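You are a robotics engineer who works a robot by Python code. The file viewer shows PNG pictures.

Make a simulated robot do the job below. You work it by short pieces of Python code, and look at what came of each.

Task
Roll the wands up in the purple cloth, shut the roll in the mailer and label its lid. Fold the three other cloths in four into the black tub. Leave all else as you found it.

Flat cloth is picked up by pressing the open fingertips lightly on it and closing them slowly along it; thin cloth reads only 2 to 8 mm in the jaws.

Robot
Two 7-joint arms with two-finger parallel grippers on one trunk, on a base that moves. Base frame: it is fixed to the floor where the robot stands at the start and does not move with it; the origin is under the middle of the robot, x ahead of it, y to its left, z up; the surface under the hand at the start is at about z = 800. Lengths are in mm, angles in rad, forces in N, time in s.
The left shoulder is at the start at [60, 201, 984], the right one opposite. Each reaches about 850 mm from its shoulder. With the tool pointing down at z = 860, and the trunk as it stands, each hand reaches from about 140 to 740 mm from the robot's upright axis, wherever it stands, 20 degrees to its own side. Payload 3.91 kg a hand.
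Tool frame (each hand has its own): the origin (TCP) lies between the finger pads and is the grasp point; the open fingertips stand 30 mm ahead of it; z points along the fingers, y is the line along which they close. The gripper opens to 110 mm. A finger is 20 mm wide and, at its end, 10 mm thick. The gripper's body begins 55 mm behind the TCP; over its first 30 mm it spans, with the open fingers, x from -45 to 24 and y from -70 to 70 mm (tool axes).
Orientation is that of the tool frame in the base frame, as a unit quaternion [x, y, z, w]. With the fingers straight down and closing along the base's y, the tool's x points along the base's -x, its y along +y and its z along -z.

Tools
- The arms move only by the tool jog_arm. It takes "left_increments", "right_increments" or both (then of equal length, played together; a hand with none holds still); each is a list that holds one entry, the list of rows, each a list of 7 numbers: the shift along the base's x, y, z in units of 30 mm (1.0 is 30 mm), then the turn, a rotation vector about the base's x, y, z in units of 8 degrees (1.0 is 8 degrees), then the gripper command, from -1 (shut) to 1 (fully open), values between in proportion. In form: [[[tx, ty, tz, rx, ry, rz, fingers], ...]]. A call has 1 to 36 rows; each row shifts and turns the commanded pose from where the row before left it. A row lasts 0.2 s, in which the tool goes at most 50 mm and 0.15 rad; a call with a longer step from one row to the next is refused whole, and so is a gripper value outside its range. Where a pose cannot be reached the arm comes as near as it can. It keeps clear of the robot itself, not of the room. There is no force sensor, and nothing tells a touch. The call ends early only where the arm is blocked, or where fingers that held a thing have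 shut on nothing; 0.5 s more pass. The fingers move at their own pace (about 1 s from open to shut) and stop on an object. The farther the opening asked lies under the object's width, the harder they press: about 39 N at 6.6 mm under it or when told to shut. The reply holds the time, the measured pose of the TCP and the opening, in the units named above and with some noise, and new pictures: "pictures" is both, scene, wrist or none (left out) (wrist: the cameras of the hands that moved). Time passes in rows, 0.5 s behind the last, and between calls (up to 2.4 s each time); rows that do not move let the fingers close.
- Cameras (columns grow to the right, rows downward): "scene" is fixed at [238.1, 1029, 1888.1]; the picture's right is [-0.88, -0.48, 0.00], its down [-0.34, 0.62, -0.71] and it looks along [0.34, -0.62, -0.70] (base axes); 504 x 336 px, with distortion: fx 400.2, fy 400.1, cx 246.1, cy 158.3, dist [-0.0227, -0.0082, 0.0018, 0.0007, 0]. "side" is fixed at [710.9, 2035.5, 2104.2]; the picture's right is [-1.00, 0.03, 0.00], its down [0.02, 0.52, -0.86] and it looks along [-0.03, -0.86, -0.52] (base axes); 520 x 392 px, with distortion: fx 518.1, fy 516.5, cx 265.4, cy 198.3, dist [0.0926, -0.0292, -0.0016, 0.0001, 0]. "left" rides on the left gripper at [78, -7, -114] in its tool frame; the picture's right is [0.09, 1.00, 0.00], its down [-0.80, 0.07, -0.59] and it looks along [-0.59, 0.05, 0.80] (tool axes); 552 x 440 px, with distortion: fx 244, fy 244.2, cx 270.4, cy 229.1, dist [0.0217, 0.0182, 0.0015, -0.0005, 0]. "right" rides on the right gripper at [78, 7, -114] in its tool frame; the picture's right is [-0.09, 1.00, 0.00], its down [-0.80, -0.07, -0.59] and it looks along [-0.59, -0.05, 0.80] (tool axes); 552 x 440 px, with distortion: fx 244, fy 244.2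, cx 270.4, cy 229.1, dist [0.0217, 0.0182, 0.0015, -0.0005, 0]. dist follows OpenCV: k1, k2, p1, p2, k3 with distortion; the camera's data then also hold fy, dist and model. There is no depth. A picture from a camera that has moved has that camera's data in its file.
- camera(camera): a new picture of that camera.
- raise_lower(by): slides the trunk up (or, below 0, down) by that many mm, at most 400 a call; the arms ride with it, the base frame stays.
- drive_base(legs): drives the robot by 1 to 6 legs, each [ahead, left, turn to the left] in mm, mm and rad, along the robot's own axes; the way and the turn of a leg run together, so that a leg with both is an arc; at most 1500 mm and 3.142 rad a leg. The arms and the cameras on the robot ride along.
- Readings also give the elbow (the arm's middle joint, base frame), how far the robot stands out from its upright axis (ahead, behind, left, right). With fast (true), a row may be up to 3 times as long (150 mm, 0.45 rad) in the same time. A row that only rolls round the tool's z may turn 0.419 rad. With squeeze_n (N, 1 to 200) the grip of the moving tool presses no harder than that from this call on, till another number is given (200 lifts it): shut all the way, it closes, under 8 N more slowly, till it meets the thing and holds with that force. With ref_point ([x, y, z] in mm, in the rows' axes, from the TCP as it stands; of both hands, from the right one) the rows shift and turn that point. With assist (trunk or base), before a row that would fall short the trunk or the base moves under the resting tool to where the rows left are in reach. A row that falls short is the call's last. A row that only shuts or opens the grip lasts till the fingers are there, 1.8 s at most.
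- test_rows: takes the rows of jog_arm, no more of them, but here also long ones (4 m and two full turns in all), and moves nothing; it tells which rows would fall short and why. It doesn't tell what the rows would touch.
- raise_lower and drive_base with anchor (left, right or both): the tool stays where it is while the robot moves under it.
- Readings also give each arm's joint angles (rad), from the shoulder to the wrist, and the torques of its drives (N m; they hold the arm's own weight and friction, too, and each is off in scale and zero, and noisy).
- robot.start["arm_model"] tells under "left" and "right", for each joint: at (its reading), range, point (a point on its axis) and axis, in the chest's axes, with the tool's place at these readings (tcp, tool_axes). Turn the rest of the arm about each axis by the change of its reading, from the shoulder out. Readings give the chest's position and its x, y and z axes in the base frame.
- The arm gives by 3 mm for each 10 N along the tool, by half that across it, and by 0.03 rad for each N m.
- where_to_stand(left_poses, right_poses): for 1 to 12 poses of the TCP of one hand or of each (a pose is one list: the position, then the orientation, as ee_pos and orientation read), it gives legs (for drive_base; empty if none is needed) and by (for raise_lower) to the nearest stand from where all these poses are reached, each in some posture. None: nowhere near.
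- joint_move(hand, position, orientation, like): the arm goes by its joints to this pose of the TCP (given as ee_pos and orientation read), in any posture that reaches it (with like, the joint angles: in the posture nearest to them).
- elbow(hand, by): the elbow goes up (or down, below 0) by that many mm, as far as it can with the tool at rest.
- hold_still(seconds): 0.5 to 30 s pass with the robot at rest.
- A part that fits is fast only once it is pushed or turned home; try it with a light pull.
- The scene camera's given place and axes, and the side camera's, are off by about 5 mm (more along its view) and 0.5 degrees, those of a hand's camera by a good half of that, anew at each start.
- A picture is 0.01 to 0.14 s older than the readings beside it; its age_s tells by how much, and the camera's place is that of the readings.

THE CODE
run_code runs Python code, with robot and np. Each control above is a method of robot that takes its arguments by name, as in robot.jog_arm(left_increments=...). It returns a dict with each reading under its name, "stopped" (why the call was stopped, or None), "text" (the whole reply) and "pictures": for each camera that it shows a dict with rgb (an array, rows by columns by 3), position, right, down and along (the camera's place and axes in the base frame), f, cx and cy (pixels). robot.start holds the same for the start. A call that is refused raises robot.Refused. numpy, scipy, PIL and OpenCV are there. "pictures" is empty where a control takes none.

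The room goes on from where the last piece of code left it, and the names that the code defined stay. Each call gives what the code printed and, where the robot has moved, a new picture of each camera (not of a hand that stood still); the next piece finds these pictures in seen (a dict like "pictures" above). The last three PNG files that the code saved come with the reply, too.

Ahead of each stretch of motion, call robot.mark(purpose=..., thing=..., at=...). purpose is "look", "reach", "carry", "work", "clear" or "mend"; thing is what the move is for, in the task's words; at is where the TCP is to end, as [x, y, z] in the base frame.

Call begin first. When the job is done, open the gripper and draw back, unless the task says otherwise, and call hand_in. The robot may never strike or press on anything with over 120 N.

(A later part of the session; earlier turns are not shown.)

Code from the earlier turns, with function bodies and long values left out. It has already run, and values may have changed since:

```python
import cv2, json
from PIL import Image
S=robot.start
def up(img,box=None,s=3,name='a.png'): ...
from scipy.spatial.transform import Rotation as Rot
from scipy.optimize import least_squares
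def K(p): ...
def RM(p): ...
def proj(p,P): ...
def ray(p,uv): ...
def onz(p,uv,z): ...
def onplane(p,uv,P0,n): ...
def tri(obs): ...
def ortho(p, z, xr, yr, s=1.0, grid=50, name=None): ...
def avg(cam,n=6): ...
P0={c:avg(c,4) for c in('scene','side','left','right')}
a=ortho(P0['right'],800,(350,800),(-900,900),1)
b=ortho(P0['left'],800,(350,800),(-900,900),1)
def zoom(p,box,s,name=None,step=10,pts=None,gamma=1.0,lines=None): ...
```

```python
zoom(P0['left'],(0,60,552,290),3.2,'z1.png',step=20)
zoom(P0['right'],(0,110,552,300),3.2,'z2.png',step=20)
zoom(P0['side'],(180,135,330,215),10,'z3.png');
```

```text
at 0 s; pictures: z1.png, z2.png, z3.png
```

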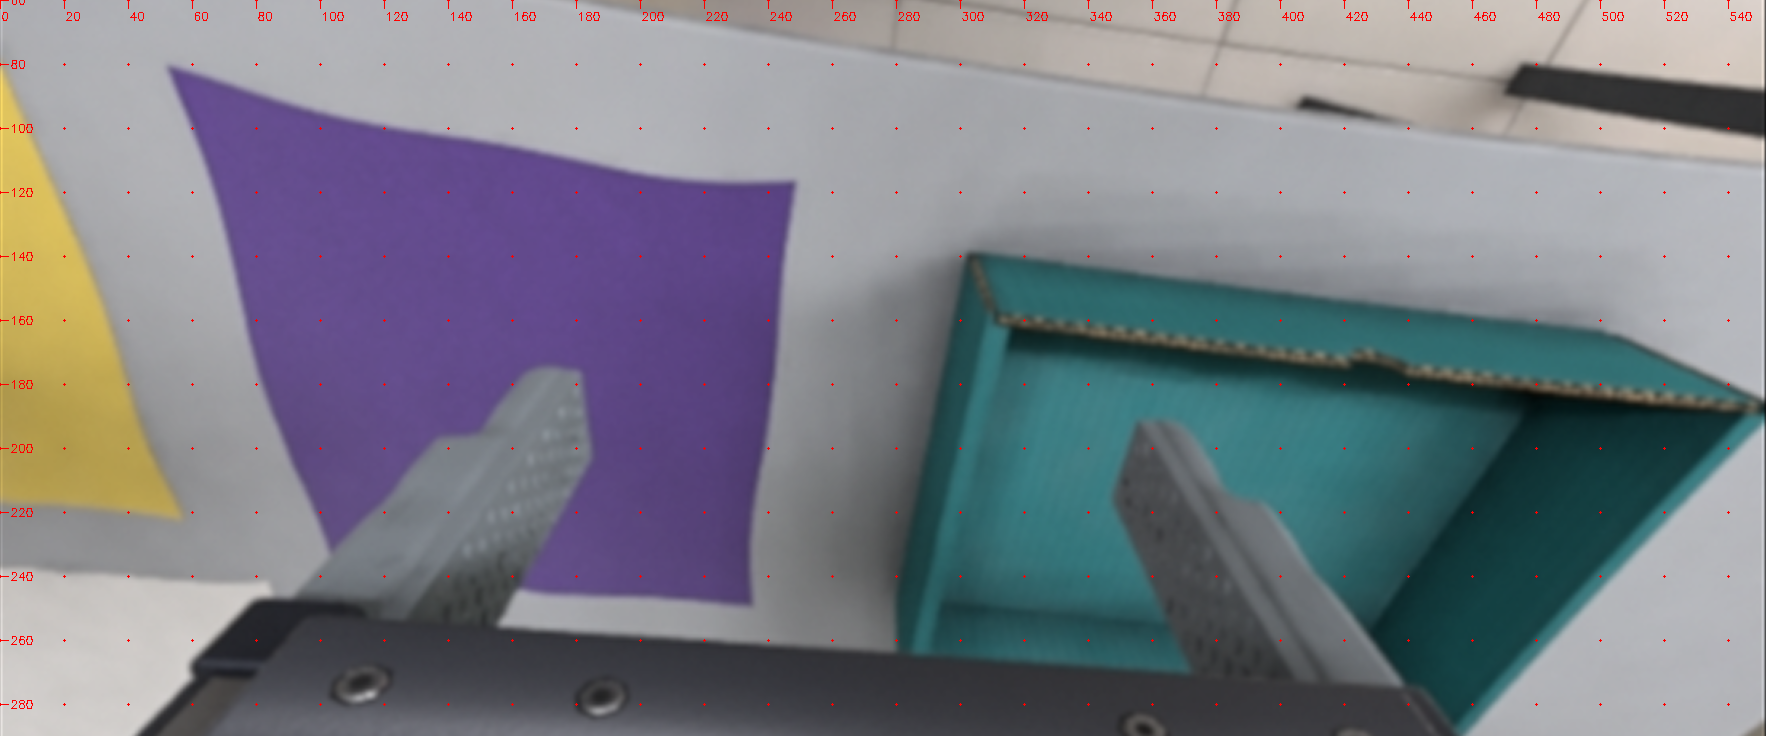

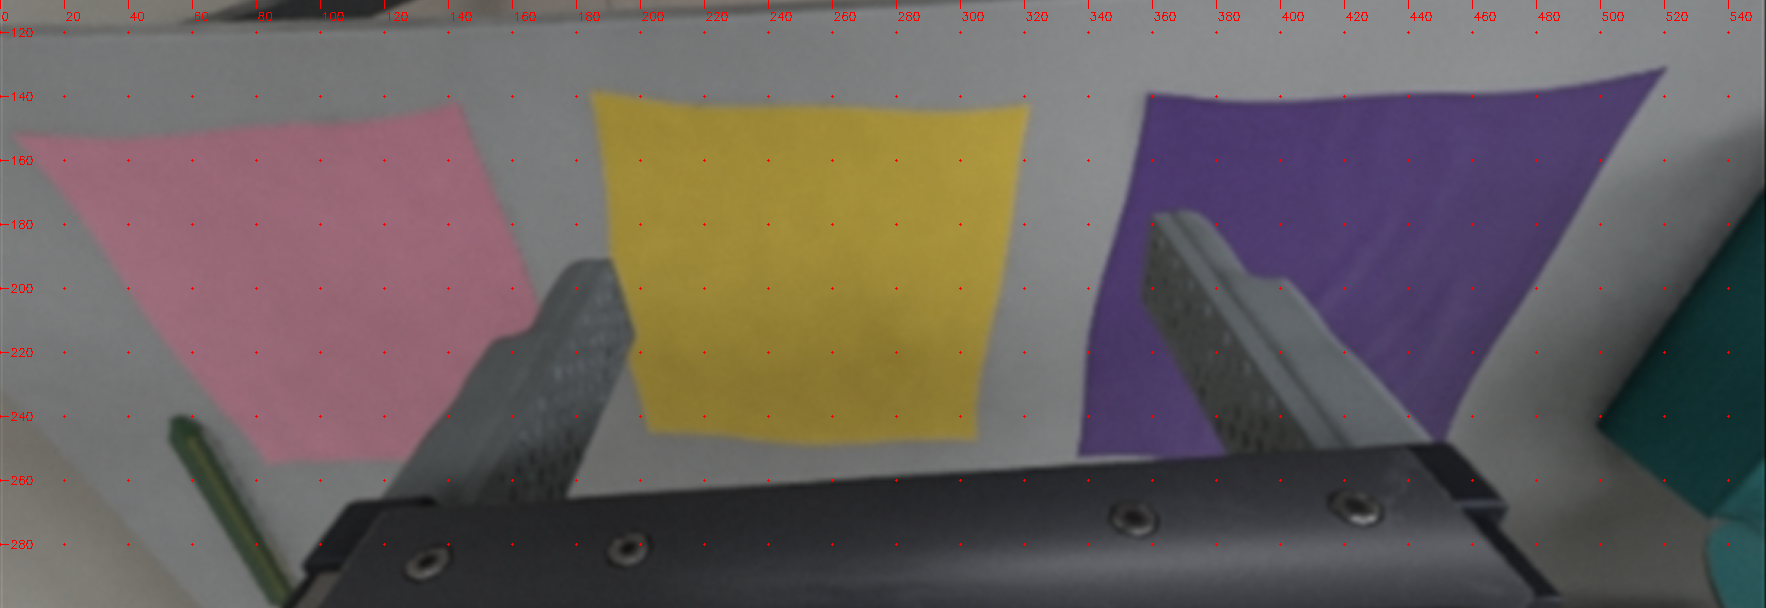

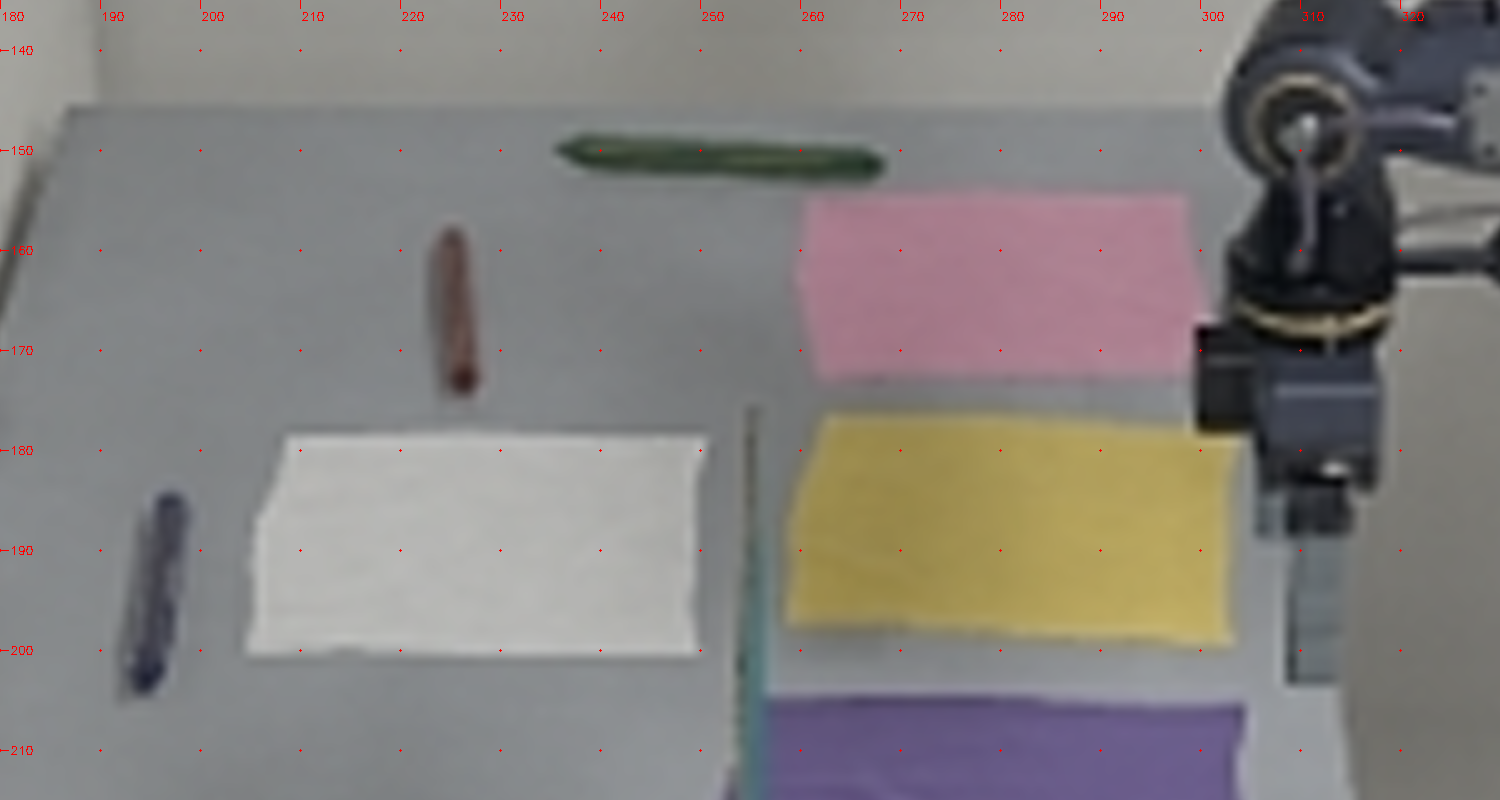

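```python
OBS={
'PNR':dict(left=(52,80.3),right=(358,139),scene=(335.6,165.3),side=(304.6,205.4)),
'PNL':dict(left=(248.6,116.5),right=(521.5,130.5),scene=(308.5,208.4),side=(306.6,234.3)),
'PFL':dict(left=(235,249.2),scene=(248.4,180.2),side=(252,233.4)),
'PFR':dict(right=(336.8,252.6),scene=(279.3,142.4)),
'YFL':dict(left=(57,222.4),right=(305,247.4),scene=(291.2,134.6),side=(258.5,197.5)),
'YNL':dict(right=(322,142.8),scene=(340.4,156.6),side=(303.6,199.6)),
'YFR':dict(right=(202.6,244.6),side=(262.2,176.4)),
'YNR':dict(right=(184.6,138.3)),
'KFR':dict(right=(83.5,255),scene=(334.8,78.5),side=(260.5,154.6)),
'KNR':dict(right=(3,151),scene=(380,91.2),side=(298.8,154.6)),
'KNL':dict(right=(143.5,141.5)),
'KFL':dict(side=(261.6,173)),
'WNL':dict(left=(84,242),scene=(279.3,135.4),side=(249.9,200.6)),
'WFL':dict(scene=(233.4,117.8),side=(204.4,200.6)),
'WFR':dict(scene=(257.6,92),side=(208.6,178.5)),
'WNR':dict(scene=(301.5,107.2),side=(250.8,178.6)),
'BNL':dict(left=(504,164),scene=(248.2,295.5),side=(309,291.2)),
'BNR':dict(left=(302.3,139)),
'BFL':dict(scene=(189.8,263.4),side=(254.4,291)),
'BFR':dict(right=(498.5,243)),
'tNL':dict(left=(553,187),scene=(248.8,279.5),side=(309.6,274.6)),
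'tNR':dict(left=(310.5,159),scene=(296,207.3),side=(305,228.7)),
'lFL':dict(scene=(109.3,222),side=(180.2,283)),
'lFR':dict(scene=(126.2,204.3),side=(182.6,269.2)),
'lNR':dict(scene=(155,219),side=(213.8,268.4)),
'lNL':dict(scene=(139.3,237.6),side=(212.6,282.4)),
}
cams=['scene','side','left','right']
def corr(p,c):
    # c: rotation (camera axes), shift (camera axes)
    q=dict(p); R=RM(p); R2=Rot.from_rotvec(c[:3]).as_matrix()@R
    q['right'],q['down'],q['along']=R2; q['position']=p['position']+R.T@c[3:]; return q
names=list(OBS)
X0=[]
for n in names:
    o=OBS[n]
    if n[0].isupper(): c=list(o)[0]; X0.append(onz(P0[c],o[c],800))
    else: X0.append(tri([(P0[c],o[c]) for c in o])[0])
def res(v):
    cs=v[:24].reshape(4,6); zt=v[24]; X=v[25:].reshape(-1,3); r=[]
    Q={c:corr(P0[c],cs[i]) for i,c in enumerate(cams)}
    for n,x in zip(names,X):
        for c,uv in OBS[n].items(): r+=list((proj(Q[c],x)-uv)/(0.4 if c in('scene','side') else 0.7))
        if n[0].isupper(): r.append((x[2]-zt-(0 if n[0]=='B' else 1))/0.7)
    for i,c in enumerate(cams):
        k=1 if i<2 else 0.55
        r+=list(cs[i,:3]/(0.006*k))+list(cs[i,3:]/(np.array([4,4,7])*k))
    r.append((zt-800)/6)
    return np.array(r)
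sol=least_squares(res,np.r_[np.zeros(24),800,np.ravel(X0)],x_scale=np.r_[np.tile([.01]*3+[5]*3,4),5,np.ones(3*len(names))*5])
v=sol.x; CC={c:v[:24].reshape(4,6)[i] for i,c in enumerate(cams)}
print('zt',v[24],'cost',sol.cost,len(sol.fun)); print({c:CC[c].round(4) for c in CC})
cov=np.linalg.inv(sol.jac.T@sol.jac); print('sd zt',np.sqrt(cov[24,24]))
PT={n:x for n,x in zip(names,v[25:].reshape(-1,3))}
for n in names: print(n,PT[n].round(1))
Q0={c:corr(P0[c],CC[c]) for c in cams}
sc,sd=Q0['scene'],Q0['side']
for n,a,b in [('blue1',(218.3,119.3),(194.3,203.6)),('blue2',(240,95.4),(197.2,184.8)),('red1',(278.3,93),(226.3,173.5)),('red2',(292.8,72),(225.2,158.3)),('gr1',(311.5,64.7),(235.3,150)),('gr2',(346.6,77.2),(268.5,151.4)),
 ('tubFR',(156,147),(164.3,233.2)),('tubNR',(195,159),(205.7,230.3)),('tubFL',(125,182.5),(162.5,262.5)),('tubNL',(168,198.5),(207,259.5))]:
    print(n,tri([(sc,a),(sd,b)]))
```

```text
zt 799.6113833691551 cost 19.706279609835065 167
{'scene': array([ 1.1000e-03, -4.1000e-03, -7.8000e-03,  3.3100e-01, -1.7065e+00,
        7.7405e+00]), 'side': array([-0.0029, -0.0032, -0.0014, -0.9164, -0.2521, -0.749 ]), 'left': array([-2.0000e-04, -1.5000e-03,  6.0000e-03,  2.3889e+00, -9.2110e-01,
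        1.8447e+00]), 'right': array([ 1.1000e-03,  2.7000e-03,  1.0000e-03, -1.5164e+00,  7.5670e-01,
       -2.6604e+00])}
sd zt 2.3804647175252773
PNR [446.1 -66.4 800.6]
PNL [460.  171.7 800.3]
PFL [700.8 154.8 800.3]
PFR [686.9 -82.4 800.7]
YFL [ 664.6 -150.8  800.6]
YNL [ 446.3 -122.5  800.5]
YFR [ 639.1 -366.3  800.6]
YNR [ 421.4 -338.7  800.6]
KFR [ 643.2 -625.1  800.8]
KNR [ 422.2 -623.9  800.5]
KNL [ 421.2 -404.4  800.6]
KFL [ 641.8 -405.1  800.6]
WNL [ 706.3 -122.6  800.5]
WFL [ 927.9 -132.6  800.5]
WFR [ 921.5 -351.6  800.7]
WNR [ 699.4 -341.8  800.6]
BNL [493.5 547.9 800.1]
BNR [482.8 248.3 799.6]
BFL [698.2 539.9 799.8]
BFR [686.3 241.7 799.6]
tNL [493.6 542.1 879.2]
tNR [480.7 249.2 881.1]
lFL [965.  574.2 879. ]
lFR [964.6 495.1 879. ]
lNR [847.5 497.7 879.7]
lNL [848.4 573.8 876.6]
blue1 (array([972. , -82.4, 812.7]), [0.14, 0.13])
blue2 (array([ 974.6, -278.2,  808. ]), [0.41, 0.35])
red1 (array([ 827.1, -370. ,  817.7]), [0.47, 0.42])
red2 (array([ 840.2, -568.2,  810.7]), [0.1, 0.07])
gr1 (array([ 785.3, -677.1,  808.8]), [0.08, 0.05])
gr2 (array([ 594.8, -652.8,  808.2]), [0.05, 0.03])
tubFR (array([1073.2,  205.9,  844.6]), [0.06, 0.04])
tubNR (array([900. , 196.9, 850.6]), [0.55, 0.47])
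tubFL (array([1055.3,  404.8,  844.6]), [0.62, 0.55])
tubNL (array([882.9, 389.4, 840.9]), [0.33, 0.28])
at 0 s; pictures: none, as the robot has not moved
```

```python
zoom(sd,(320,150,470,380),6,'z1.png',gamma=0.7)
zoom(sc,(320,130,504,336),6,'z2.png',gamma=0.7)
# lid outline on the plane of the back wall
bx=(PT['BNL']-PT['BNR'])+(PT['BFL']-PT['BFR']); bx[2]=0; ey=bx/np.linalg.norm(bx); ex=np.array([ey[1],-ey[0],0])
BC=(PT['BNL']+PT['BNR']+PT['BFL']+PT['BFR'])/4; print(BC,ex,ey,np.degrees(np.arctan2(ex[1],ex[0])))
def tob(P): d=np.array(P)-BC; return np.array([d@ex,d@ey,P[2]]).round(1)
for n in ['BNL','BNR','BFL','BFR','tNL','tNR']: print(n,tob(PT[n]))
for n,uv in dict(hingeL=(190.5,246),topL=(183,201.5),topR=(237.5,142),hingeR=(238.5,184),flapRtip=(250,135.5),flapR2=(249.6,155),flapLtip=(167.5,229),flapL2=(171.5,246),flapL3=(180,250.5),tuckL=(181.3,186),tuckL2=(184,178),tuckR=(235.5,125.5),tuckR2=(237.4,130),flapLroot=(182.8,204)).items():
    print(n,tob(onplane(sc,uv,BC+ex*101,ex)))
print(tri([(sc,(235.3,125.5)),(sd,(255.2,175.5))]))
```

```text
[590.18545411 394.42672099 799.77950445] [ 0.99927981 -0.03794556  0.        ] [0.03794556 0.99927981 0.        ] -2.1746424955835555
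BNL [-102.4  149.7  800.1]
BNR [-101.8 -150.1  799.6]
BFL [102.4 149.4 799.8]
BFR [ 101.8 -149.   799.6]
tNL [-102.1  143.9  879.2]
tNR [-103.9 -149.3  881.1]
hingeL [101.  135.6 877.3]
topL [ 101.   133.6 1080.6]
topR [ 101.  -136.6 1075.2]
hingeR [ 101.  -136.5  886.1]
flapRtip [ 101.  -211.7 1043.9]
flapR2 [ 101.  -209.8  959.3]
flapLtip [ 101.   205.1 1046.9]
flapL2 [101.  205.5 970.2]
flapL3 [101.  179.4 912.9]
tuckL [ 101.   129.9 1137.3]
tuckL2 [ 101.   115.8 1153.3]
tuckR [ 101.  -128.  1145.8]
tuckR2 [ 101.  -137.6 1121.7]
flapLroot [ 101.   135.9 1072.9]
(array([ 685.8,  264.6, 1147.7]), [0.07, 0.06])
at 0 s; pictures: z1.png, z2.png
```

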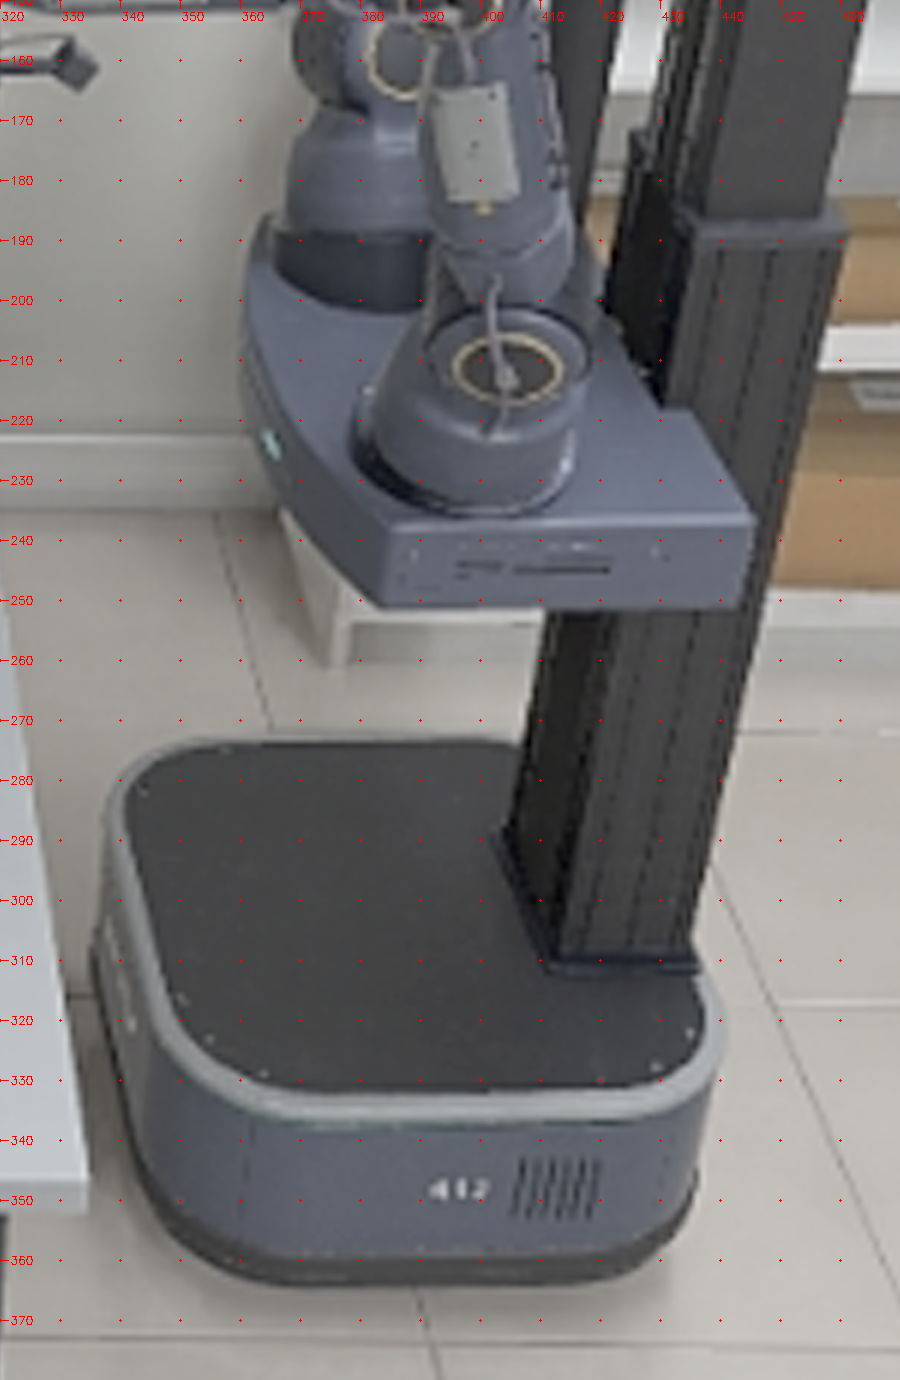

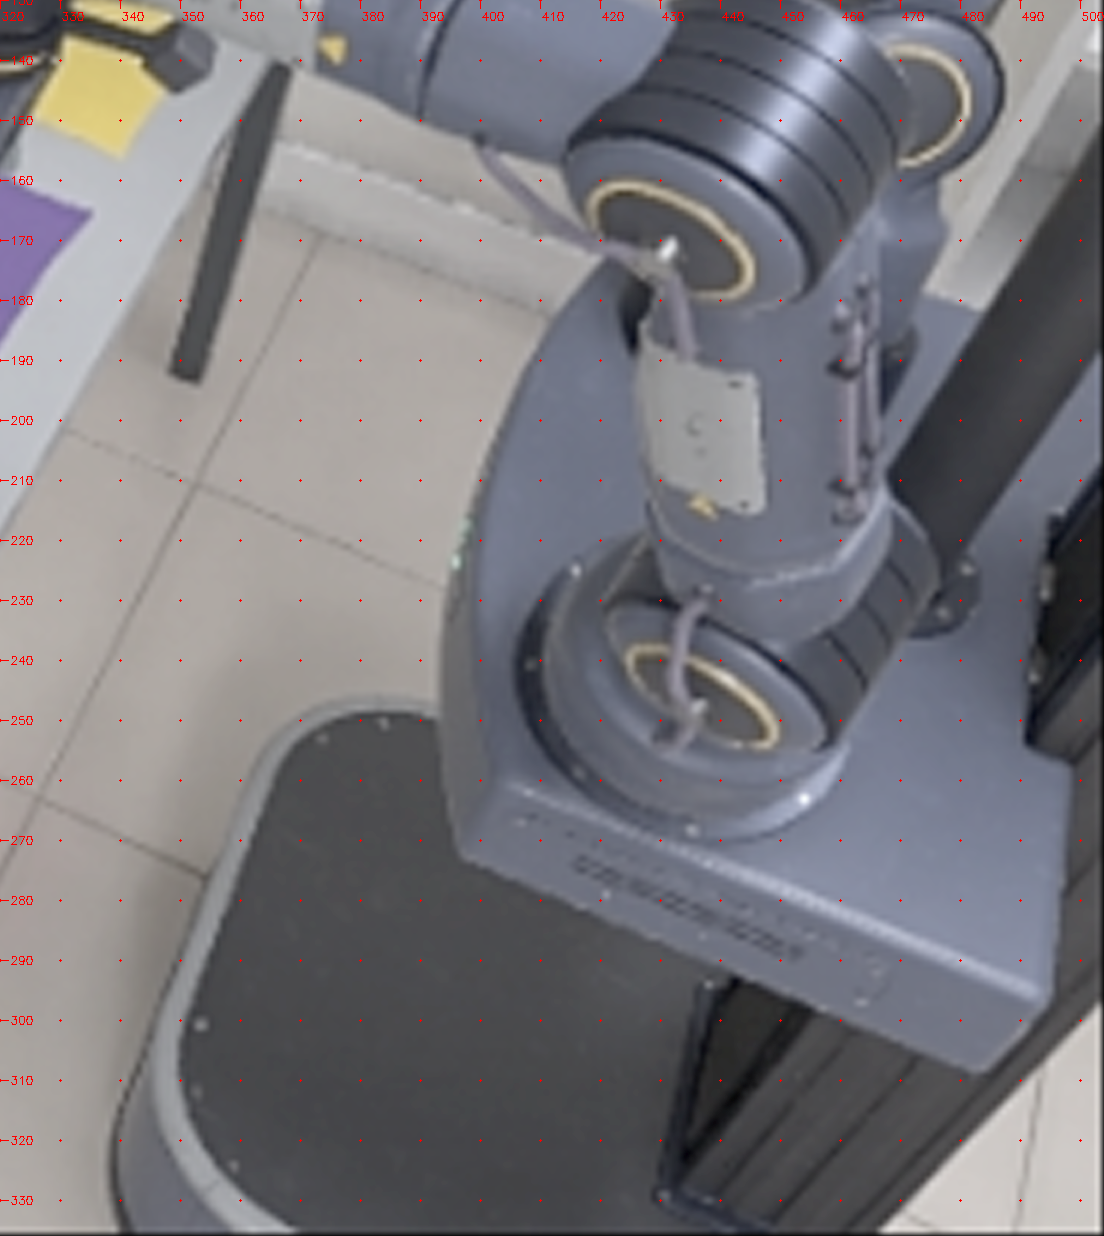

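```python
for n,a,b in [('chest top FL',(404,261),(385,237)),('chest bot FL',(397.5,273),(383.5,251)),('chest top BL',(494,297),(445.5,236)),('chest bot BL',(483,308.5),(443,251)),('led',(396.5,220),(365,223.5))]:
    print(n,tri([(sc,a),(sd,b)]))
AM=S['arm_model']
def fk(h,q,full=False):
    m=AM[h]; R=np.eye(3); t=np.zeros(3); pts=[];axs=[]
    for i in range(7):
        a=np.array(m['axis'][i]);a=a/np.linalg.norm(a);p=np.array(m['point'][i])
        pts.append(R@p+t); axs.append(R@a)
        Ri=Rot.from_rotvec(a*(q[i]-m['at'][i])).as_matrix()
        t=t+R@(p-Ri@p); R=R@Ri
    P=R@np.array(m['tcp'])+t; Rt=R@np.array(m['tool_axes']).T
    return (P,Rt,np.array(pts),np.array(axs)) if full else (P,Rt)
def ik(h,P,R,q0,chest=(1.5,0,984),yaw=0,it=60):
    Rz=Rot.from_euler('z',yaw).as_matrix(); P=Rz.T@(np.array(P)-chest); R=Rz.T@R
    q=np.array(q0,float); rg=np.array(AM[h]['range'])
    for k in range(it):
        p,r,pts,ax=fk(h,q,True)
        e=np.r_[(P-p)/300,Rot.from_matrix(R@r.T).as_rotvec()]
        if np.linalg.norm(e)<1e-3: break
        J=np.vstack([np.cross(ax,p-pts).T/300,ax.T])
        w=np.ones(7)
        for _ in range(2):
            Jw=J*w; dq=w*(Jw.T@np.linalg.solve(Jw@Jw.T+1e-3*np.eye(6),e))
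            w=np.where(((q<=rg[:,0]+.051)&(dq<0))|((q>=rg[:,1]-.051)&(dq>0)),0,w)
        q=np.clip(q+dq*min(1,0.3/(np.abs(dq).max()+1e-9)),rg[:,0]+.05,rg[:,1]-.05)
    return q,np.linalg.norm(e[:3])*300,np.degrees(np.linalg.norm(e[3:]))
RD=np.array([[-1,0,0],[0,1,0],[0,0,-1.]])
def Rz(d): return Rot.from_euler('z',d,degrees=True).as_matrix()
def Ry(d): return Rot.from_euler('y',d,degrees=True).as_matrix()
def Rx(d): return Rot.from_euler('x',d,degrees=True).as_matrix()
def down(yaw=0): return Rz(yaw)@RD
def quat(R): return list(Rot.from_matrix(R).as_quat())
for h in('left','right'):
    pts=np.array(AM[h]['point']); print(h,np.linalg.norm(pts[3]-pts[1]),np.linalg.norm(pts[5]-pts[3]),np.linalg.norm(np.array(AM[h]['tcp'])-pts[5]))
for nm,P,R in [('blue',[973,-180,822],down(90)),('red',[834,-469,822],down(94)),('green',[690,-665,822],down(-7))]:
    r=robot.where_to_stand(right_poses=[P+quat(R)]); print(nm,r['text'])
```

```text
chest top FL (array([130.2, 236.1, 819.7]), [1.71, 1.13])
chest bot FL (array([129.3, 235.4, 745.7]), [1.11, 0.74])
chest top BL (array([-124. ,  236.1,  821.3]), [0.92, 0.52])
chest bot BL (array([-128.6,  229.2,  737. ]), [0.17, 0.07])
led (array([179.6,  57.3, 773.8]), [0.17, 0.15])
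left 337.98547306060357 312.02971012389185 205.00253656967274
right 338.0416986112808 311.9574650493237 205.00165852987627
blue legs: [[450.0, -75.0, 0.0]]
by: 100.0
red legs: [[300.0, -75.0, 0.0]]
by: 100.0
green legs: [[225.0, -150.0, 0.0]]
by: 100.0
at 0 s; pictures: scene, side
```

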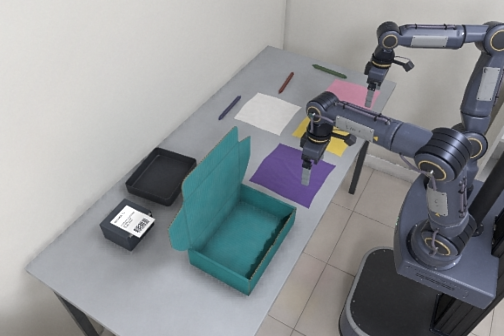

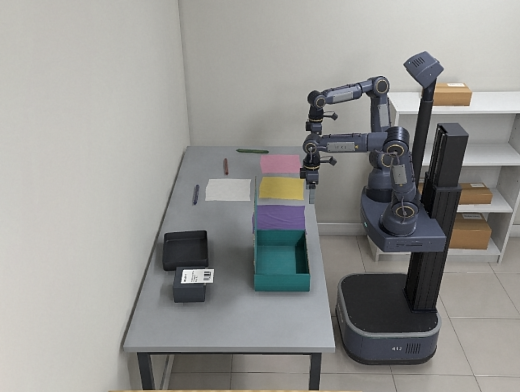

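```python
print('leg',onz(sc,(351,193),0),'wall foot',onz(sc,(405,182),0),'table corners',onz(sc,(396,82.5),800),onz(sc,(267.5,45),800))
print('base', onz(sc,(345,305),270), onz(sc,(380,247),270), onz(sd,(385,273),270), onz(sd,(385,335),270))
ST={'last':S}
CMD={}
def sync(r,hands=('left','right')):
    for h in hands:
        g=CMD[h][2] if h in CMD else 110.
        CMD[h]=[np.array(r[h+'_ee_pos'],float),Rot.from_quat(r[h+'_orientation']).as_matrix(),g]
sync(S)
def gcmd(mm): return float(np.clip(mm/55.-1,-1,1))
def rows_from(start,poses):
    p,R,g=start; out=[]
    for P,Rn,G in poses:
        out.append([float(x) for x in np.r_[(np.array(P)-p)/30,np.degrees(Rot.from_matrix(Rn@R.T).as_rotvec())/8,gcmd(G)]])
        p=np.array(P,float);R=Rn
    return out
def slerp(R0,R1,t): return Rot.from_rotvec(Rot.from_matrix(R1@R0.T).as_rotvec()*t).as_matrix()@R0
def test(L=None,R=None,stand=None,show=True):
    # L,R: lists of (P,Rm); stand=(x,y,dz) offset of a hypothetical stand from the present one
    kw={}
    off=np.array(stand if stand is not None else (0,0,0),float)
    for h,W in(('left',L),('right',R)):
        if W is not None: kw[h+'_increments']=[rows_from(CMD[h],[(np.array(w[0])-off,w[1],w[2] if len(w)>2 else 30) for w in W])]
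    try: r=robot.test_rows(**kw)
    except robot.Refused as e: print('REFUSED',e); return None
    if show: print(r['text'])
    return r
print('A'); test(L=[([973,-180,900],down(90)),([973,-180,832],down(90))],R=[([834,-469,900],down(94)),([834,-469,832],down(94))],stand=(310,-310,120))
for stB in [(150,-100,120),(150,-60,120),(170,-60,0)]:
    print('B',stB)
    test(L=[([460,130,900],down(87)),([460,130,830],down(87)),([560,125,880],down(87)),([695,118,830],down(87))],R=[([450,-38,900],down(87)),([450,-38,830],down(87)),([550,-43,880],down(87)),([685,-50,830],down(87))],stand=stB)
    test(R=[([690,-665,900],down(-7)),([690,-665,832],down(-7))],stand=stB)
```

```text
leg [ 434.35589559 -690.39718523    0.        ] wall foot [ 160.27578615 -940.05646841    0.        ] table corners [ 374.76522628 -734.86590718  800.        ] [1074.3397749  -766.45142838  800.        ]
base [238.444921   161.54541821 270.        ] [ 183.82455007 -188.19824173  270.        ] [ -32.18594521 -196.65336994  270.        ] [ 77.72506444 261.30692601 270.        ]
A
every row is in reach
B (150, -100, 120)
every row is in reach
every row is in reach
B (150, -60, 120)
every row is in reach
every row is in reach
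B (170, -60, 0)
every row is in reach
every row is in reach
at 0 s; pictures: scene, side
```

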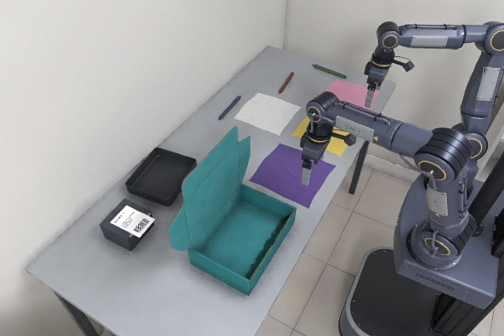

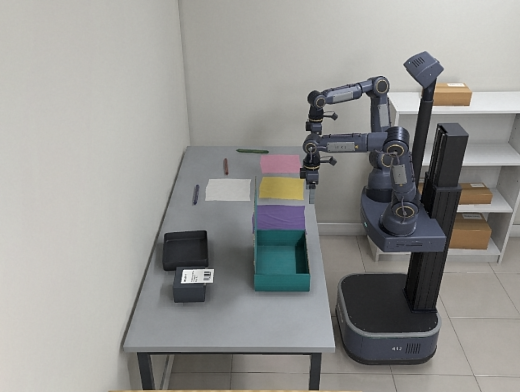

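```python
def brief(r):
    ST['last']=r
    print('t',r.get('t'),'stopped:',r['stopped'])
    for h in('left','right'):
        if h+'_ee_pos' in r:
            R=Rot.from_quat(r[h+'_orientation']).as_matrix()
            e=np.array(r[h+'_ee_pos'])-CMD[h][0]
            print(h,r[h+'_ee_pos'],'err',e.round(1),'rot err',np.degrees(Rot.from_matrix(R@CMD[h][1].T).as_rotvec()).round(1),'open',r[h+'_opening'],'q',r[h+'_joint angles'],'tq',r[h+'_joint torques'],'elb',r[h+'_elbow'])
    print('base',r.get('robot x, y, heading'),'chest',r.get('chest position'))
robot.mark(purpose='reach',thing='wands',at=[973,-180,832])
r=robot.raise_lower(by=120); sync(r); brief(r)
r=robot.drive_base(legs=[[310,-310,0]]); sync(r); brief(r); print(r['text'])
```

```text
t 2.0 stopped: None
left [460.8, 198.3, 1163.8] err [0. 0. 0.] rot err [0. 0. 0.] open 110.0 q [-0.23, 0.319, 0.002, 1.485, -0.346, 1.428, 0.297] tq [-3.44, -11.04, 1.82, -6.31, 0.03, 0.08, 0.01] elb [163.0, 289.0, 1414.0]
right [398.4, -199.4, 1198.7] err [0. 0. 0.] rot err [0. 0. 0.] open 110.0 q [-0.171, 0.134, 0.148, 1.609, -0.351, 1.517, 0.358] tq [-2.42, -7.31, 1.97, -5.9, 0.18, -0.03, 0.02] elb [105.0, -309.0, 1421.0]
base [-5.0, -1.7, 0.001] chest [1.8, 0.0, 1103.7]
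t 5.0 stopped: None
left [772.8, -112.4, 1164.2] err [0. 0. 0.] rot err [0. 0. 0.] open 110.0 q [-0.232, 0.319, 0.002, 1.485, -0.346, 1.429, 0.297] tq [-3.09, -11.05, 1.77, -5.87, -0.01, 0.03, 0.05] elb [475.0, -21.0, 1414.0]
right [709.3, -509.9, 1199.1] err [0. 0. 0.] rot err [0. 0. 0.] open 110.0 q [-0.171, 0.134, 0.15, 1.607, -0.351, 1.518, 0.358] tq [-1.81, -7.22, 1.69, -5.57, 0.16, -0.11, -0.02] elb [415.0, -619.0, 1421.0]
base [313.9, -308.2, -0.006] chest [313.2, -309.4, 1103.8]
t: 5.0
left_ee_pos: [772.8, -112.4, 1164.2]
left_orientation: [0.003, 1.0, 0.001, 0.0]
left_opening: 110.0
left_joint angles: [-0.232, 0.319, 0.002, 1.485, -0.346, 1.429, 0.297]
left_joint torques: [-3.09, -11.05, 1.77, -5.87, -0.01, 0.03, 0.05]
left_elbow: [475.0, -21.0, 1414.0]
right_ee_pos: [709.3, -509.9, 1199.1]
right_orientation: [0.001, 1.0, 0.001, 0.0]
right_opening: 110.0
right_joint angles: [-0.171, 0.134, 0.15, 1.607, -0.351, 1.518, 0.358]
right_joint torques: [-1.81, -7.22, 1.69, -5.57, 0.16, -0.11, -0.02]
right_elbow: [415.0, -619.0, 1421.0]
trunk travel left (down, up): [-548.0, 42.0]
robot x, y, heading: [313.9, -308.2, -0.006]
stands out: [510.0, 290.0, 360.0, 380.0]
chest position: [313.2, -309.4, 1103.8]
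chest axes: [[1.0, -0.0029, -0.0017], [0.0029, 1.0, 0.0001], [0.0017, -0.0002, 1.0]]
at 5 s; pictures: scene, right, left, side
```

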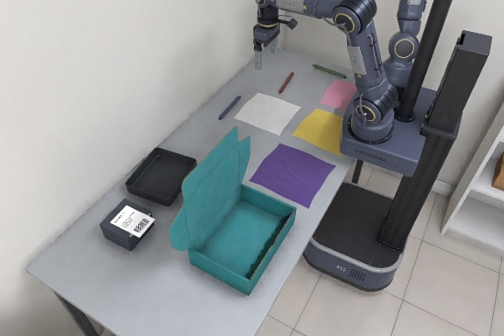

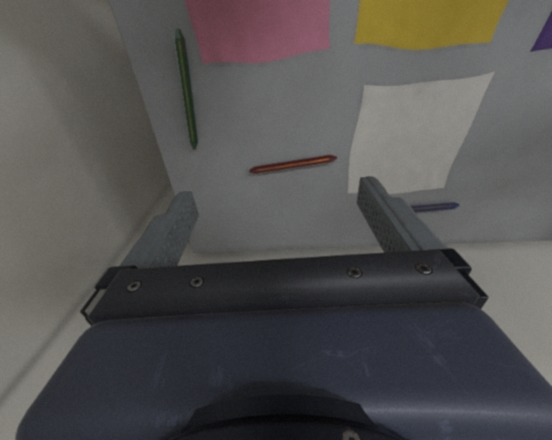

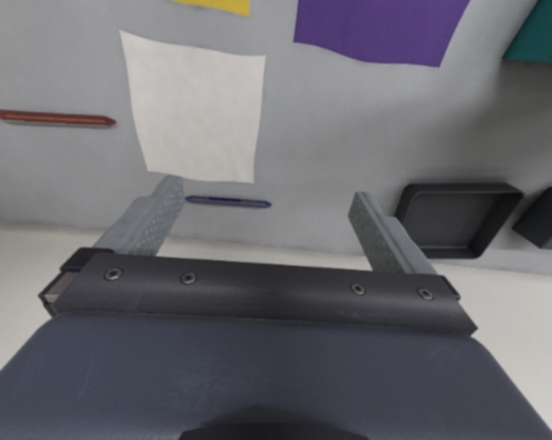

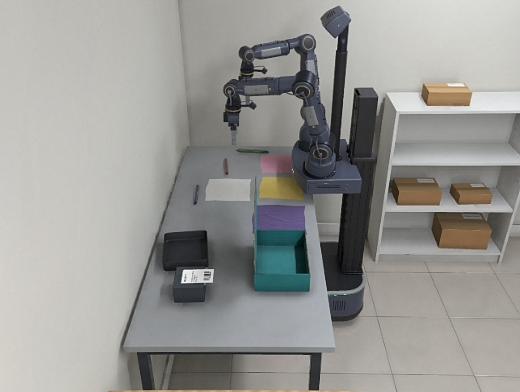

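```python
P1={c:avg(c,4) for c in('left','right')}
Q1={c:corr(P1[c],CC[c]) for c in P1}
zoom(Q1['left'],(0,0,552,270),3.2,'z1.png',step=20)
zoom(Q1['right'],(160,0,552,230),4.4,'z2.png',step=20,gamma=0.7)
a=ortho(Q1['left'],808,(580,1050),(-750,0),2.2);b=ortho(Q1['right'],808,(580,1050),(-750,0),2.2)
Image.fromarray(np.vstack([a[:700],(255*(b/255.)**0.7).astype(np.uint8)])).save('z3.png')
```

```text
at 5 s; pictures: z1.png, z2.png, z3.png
```

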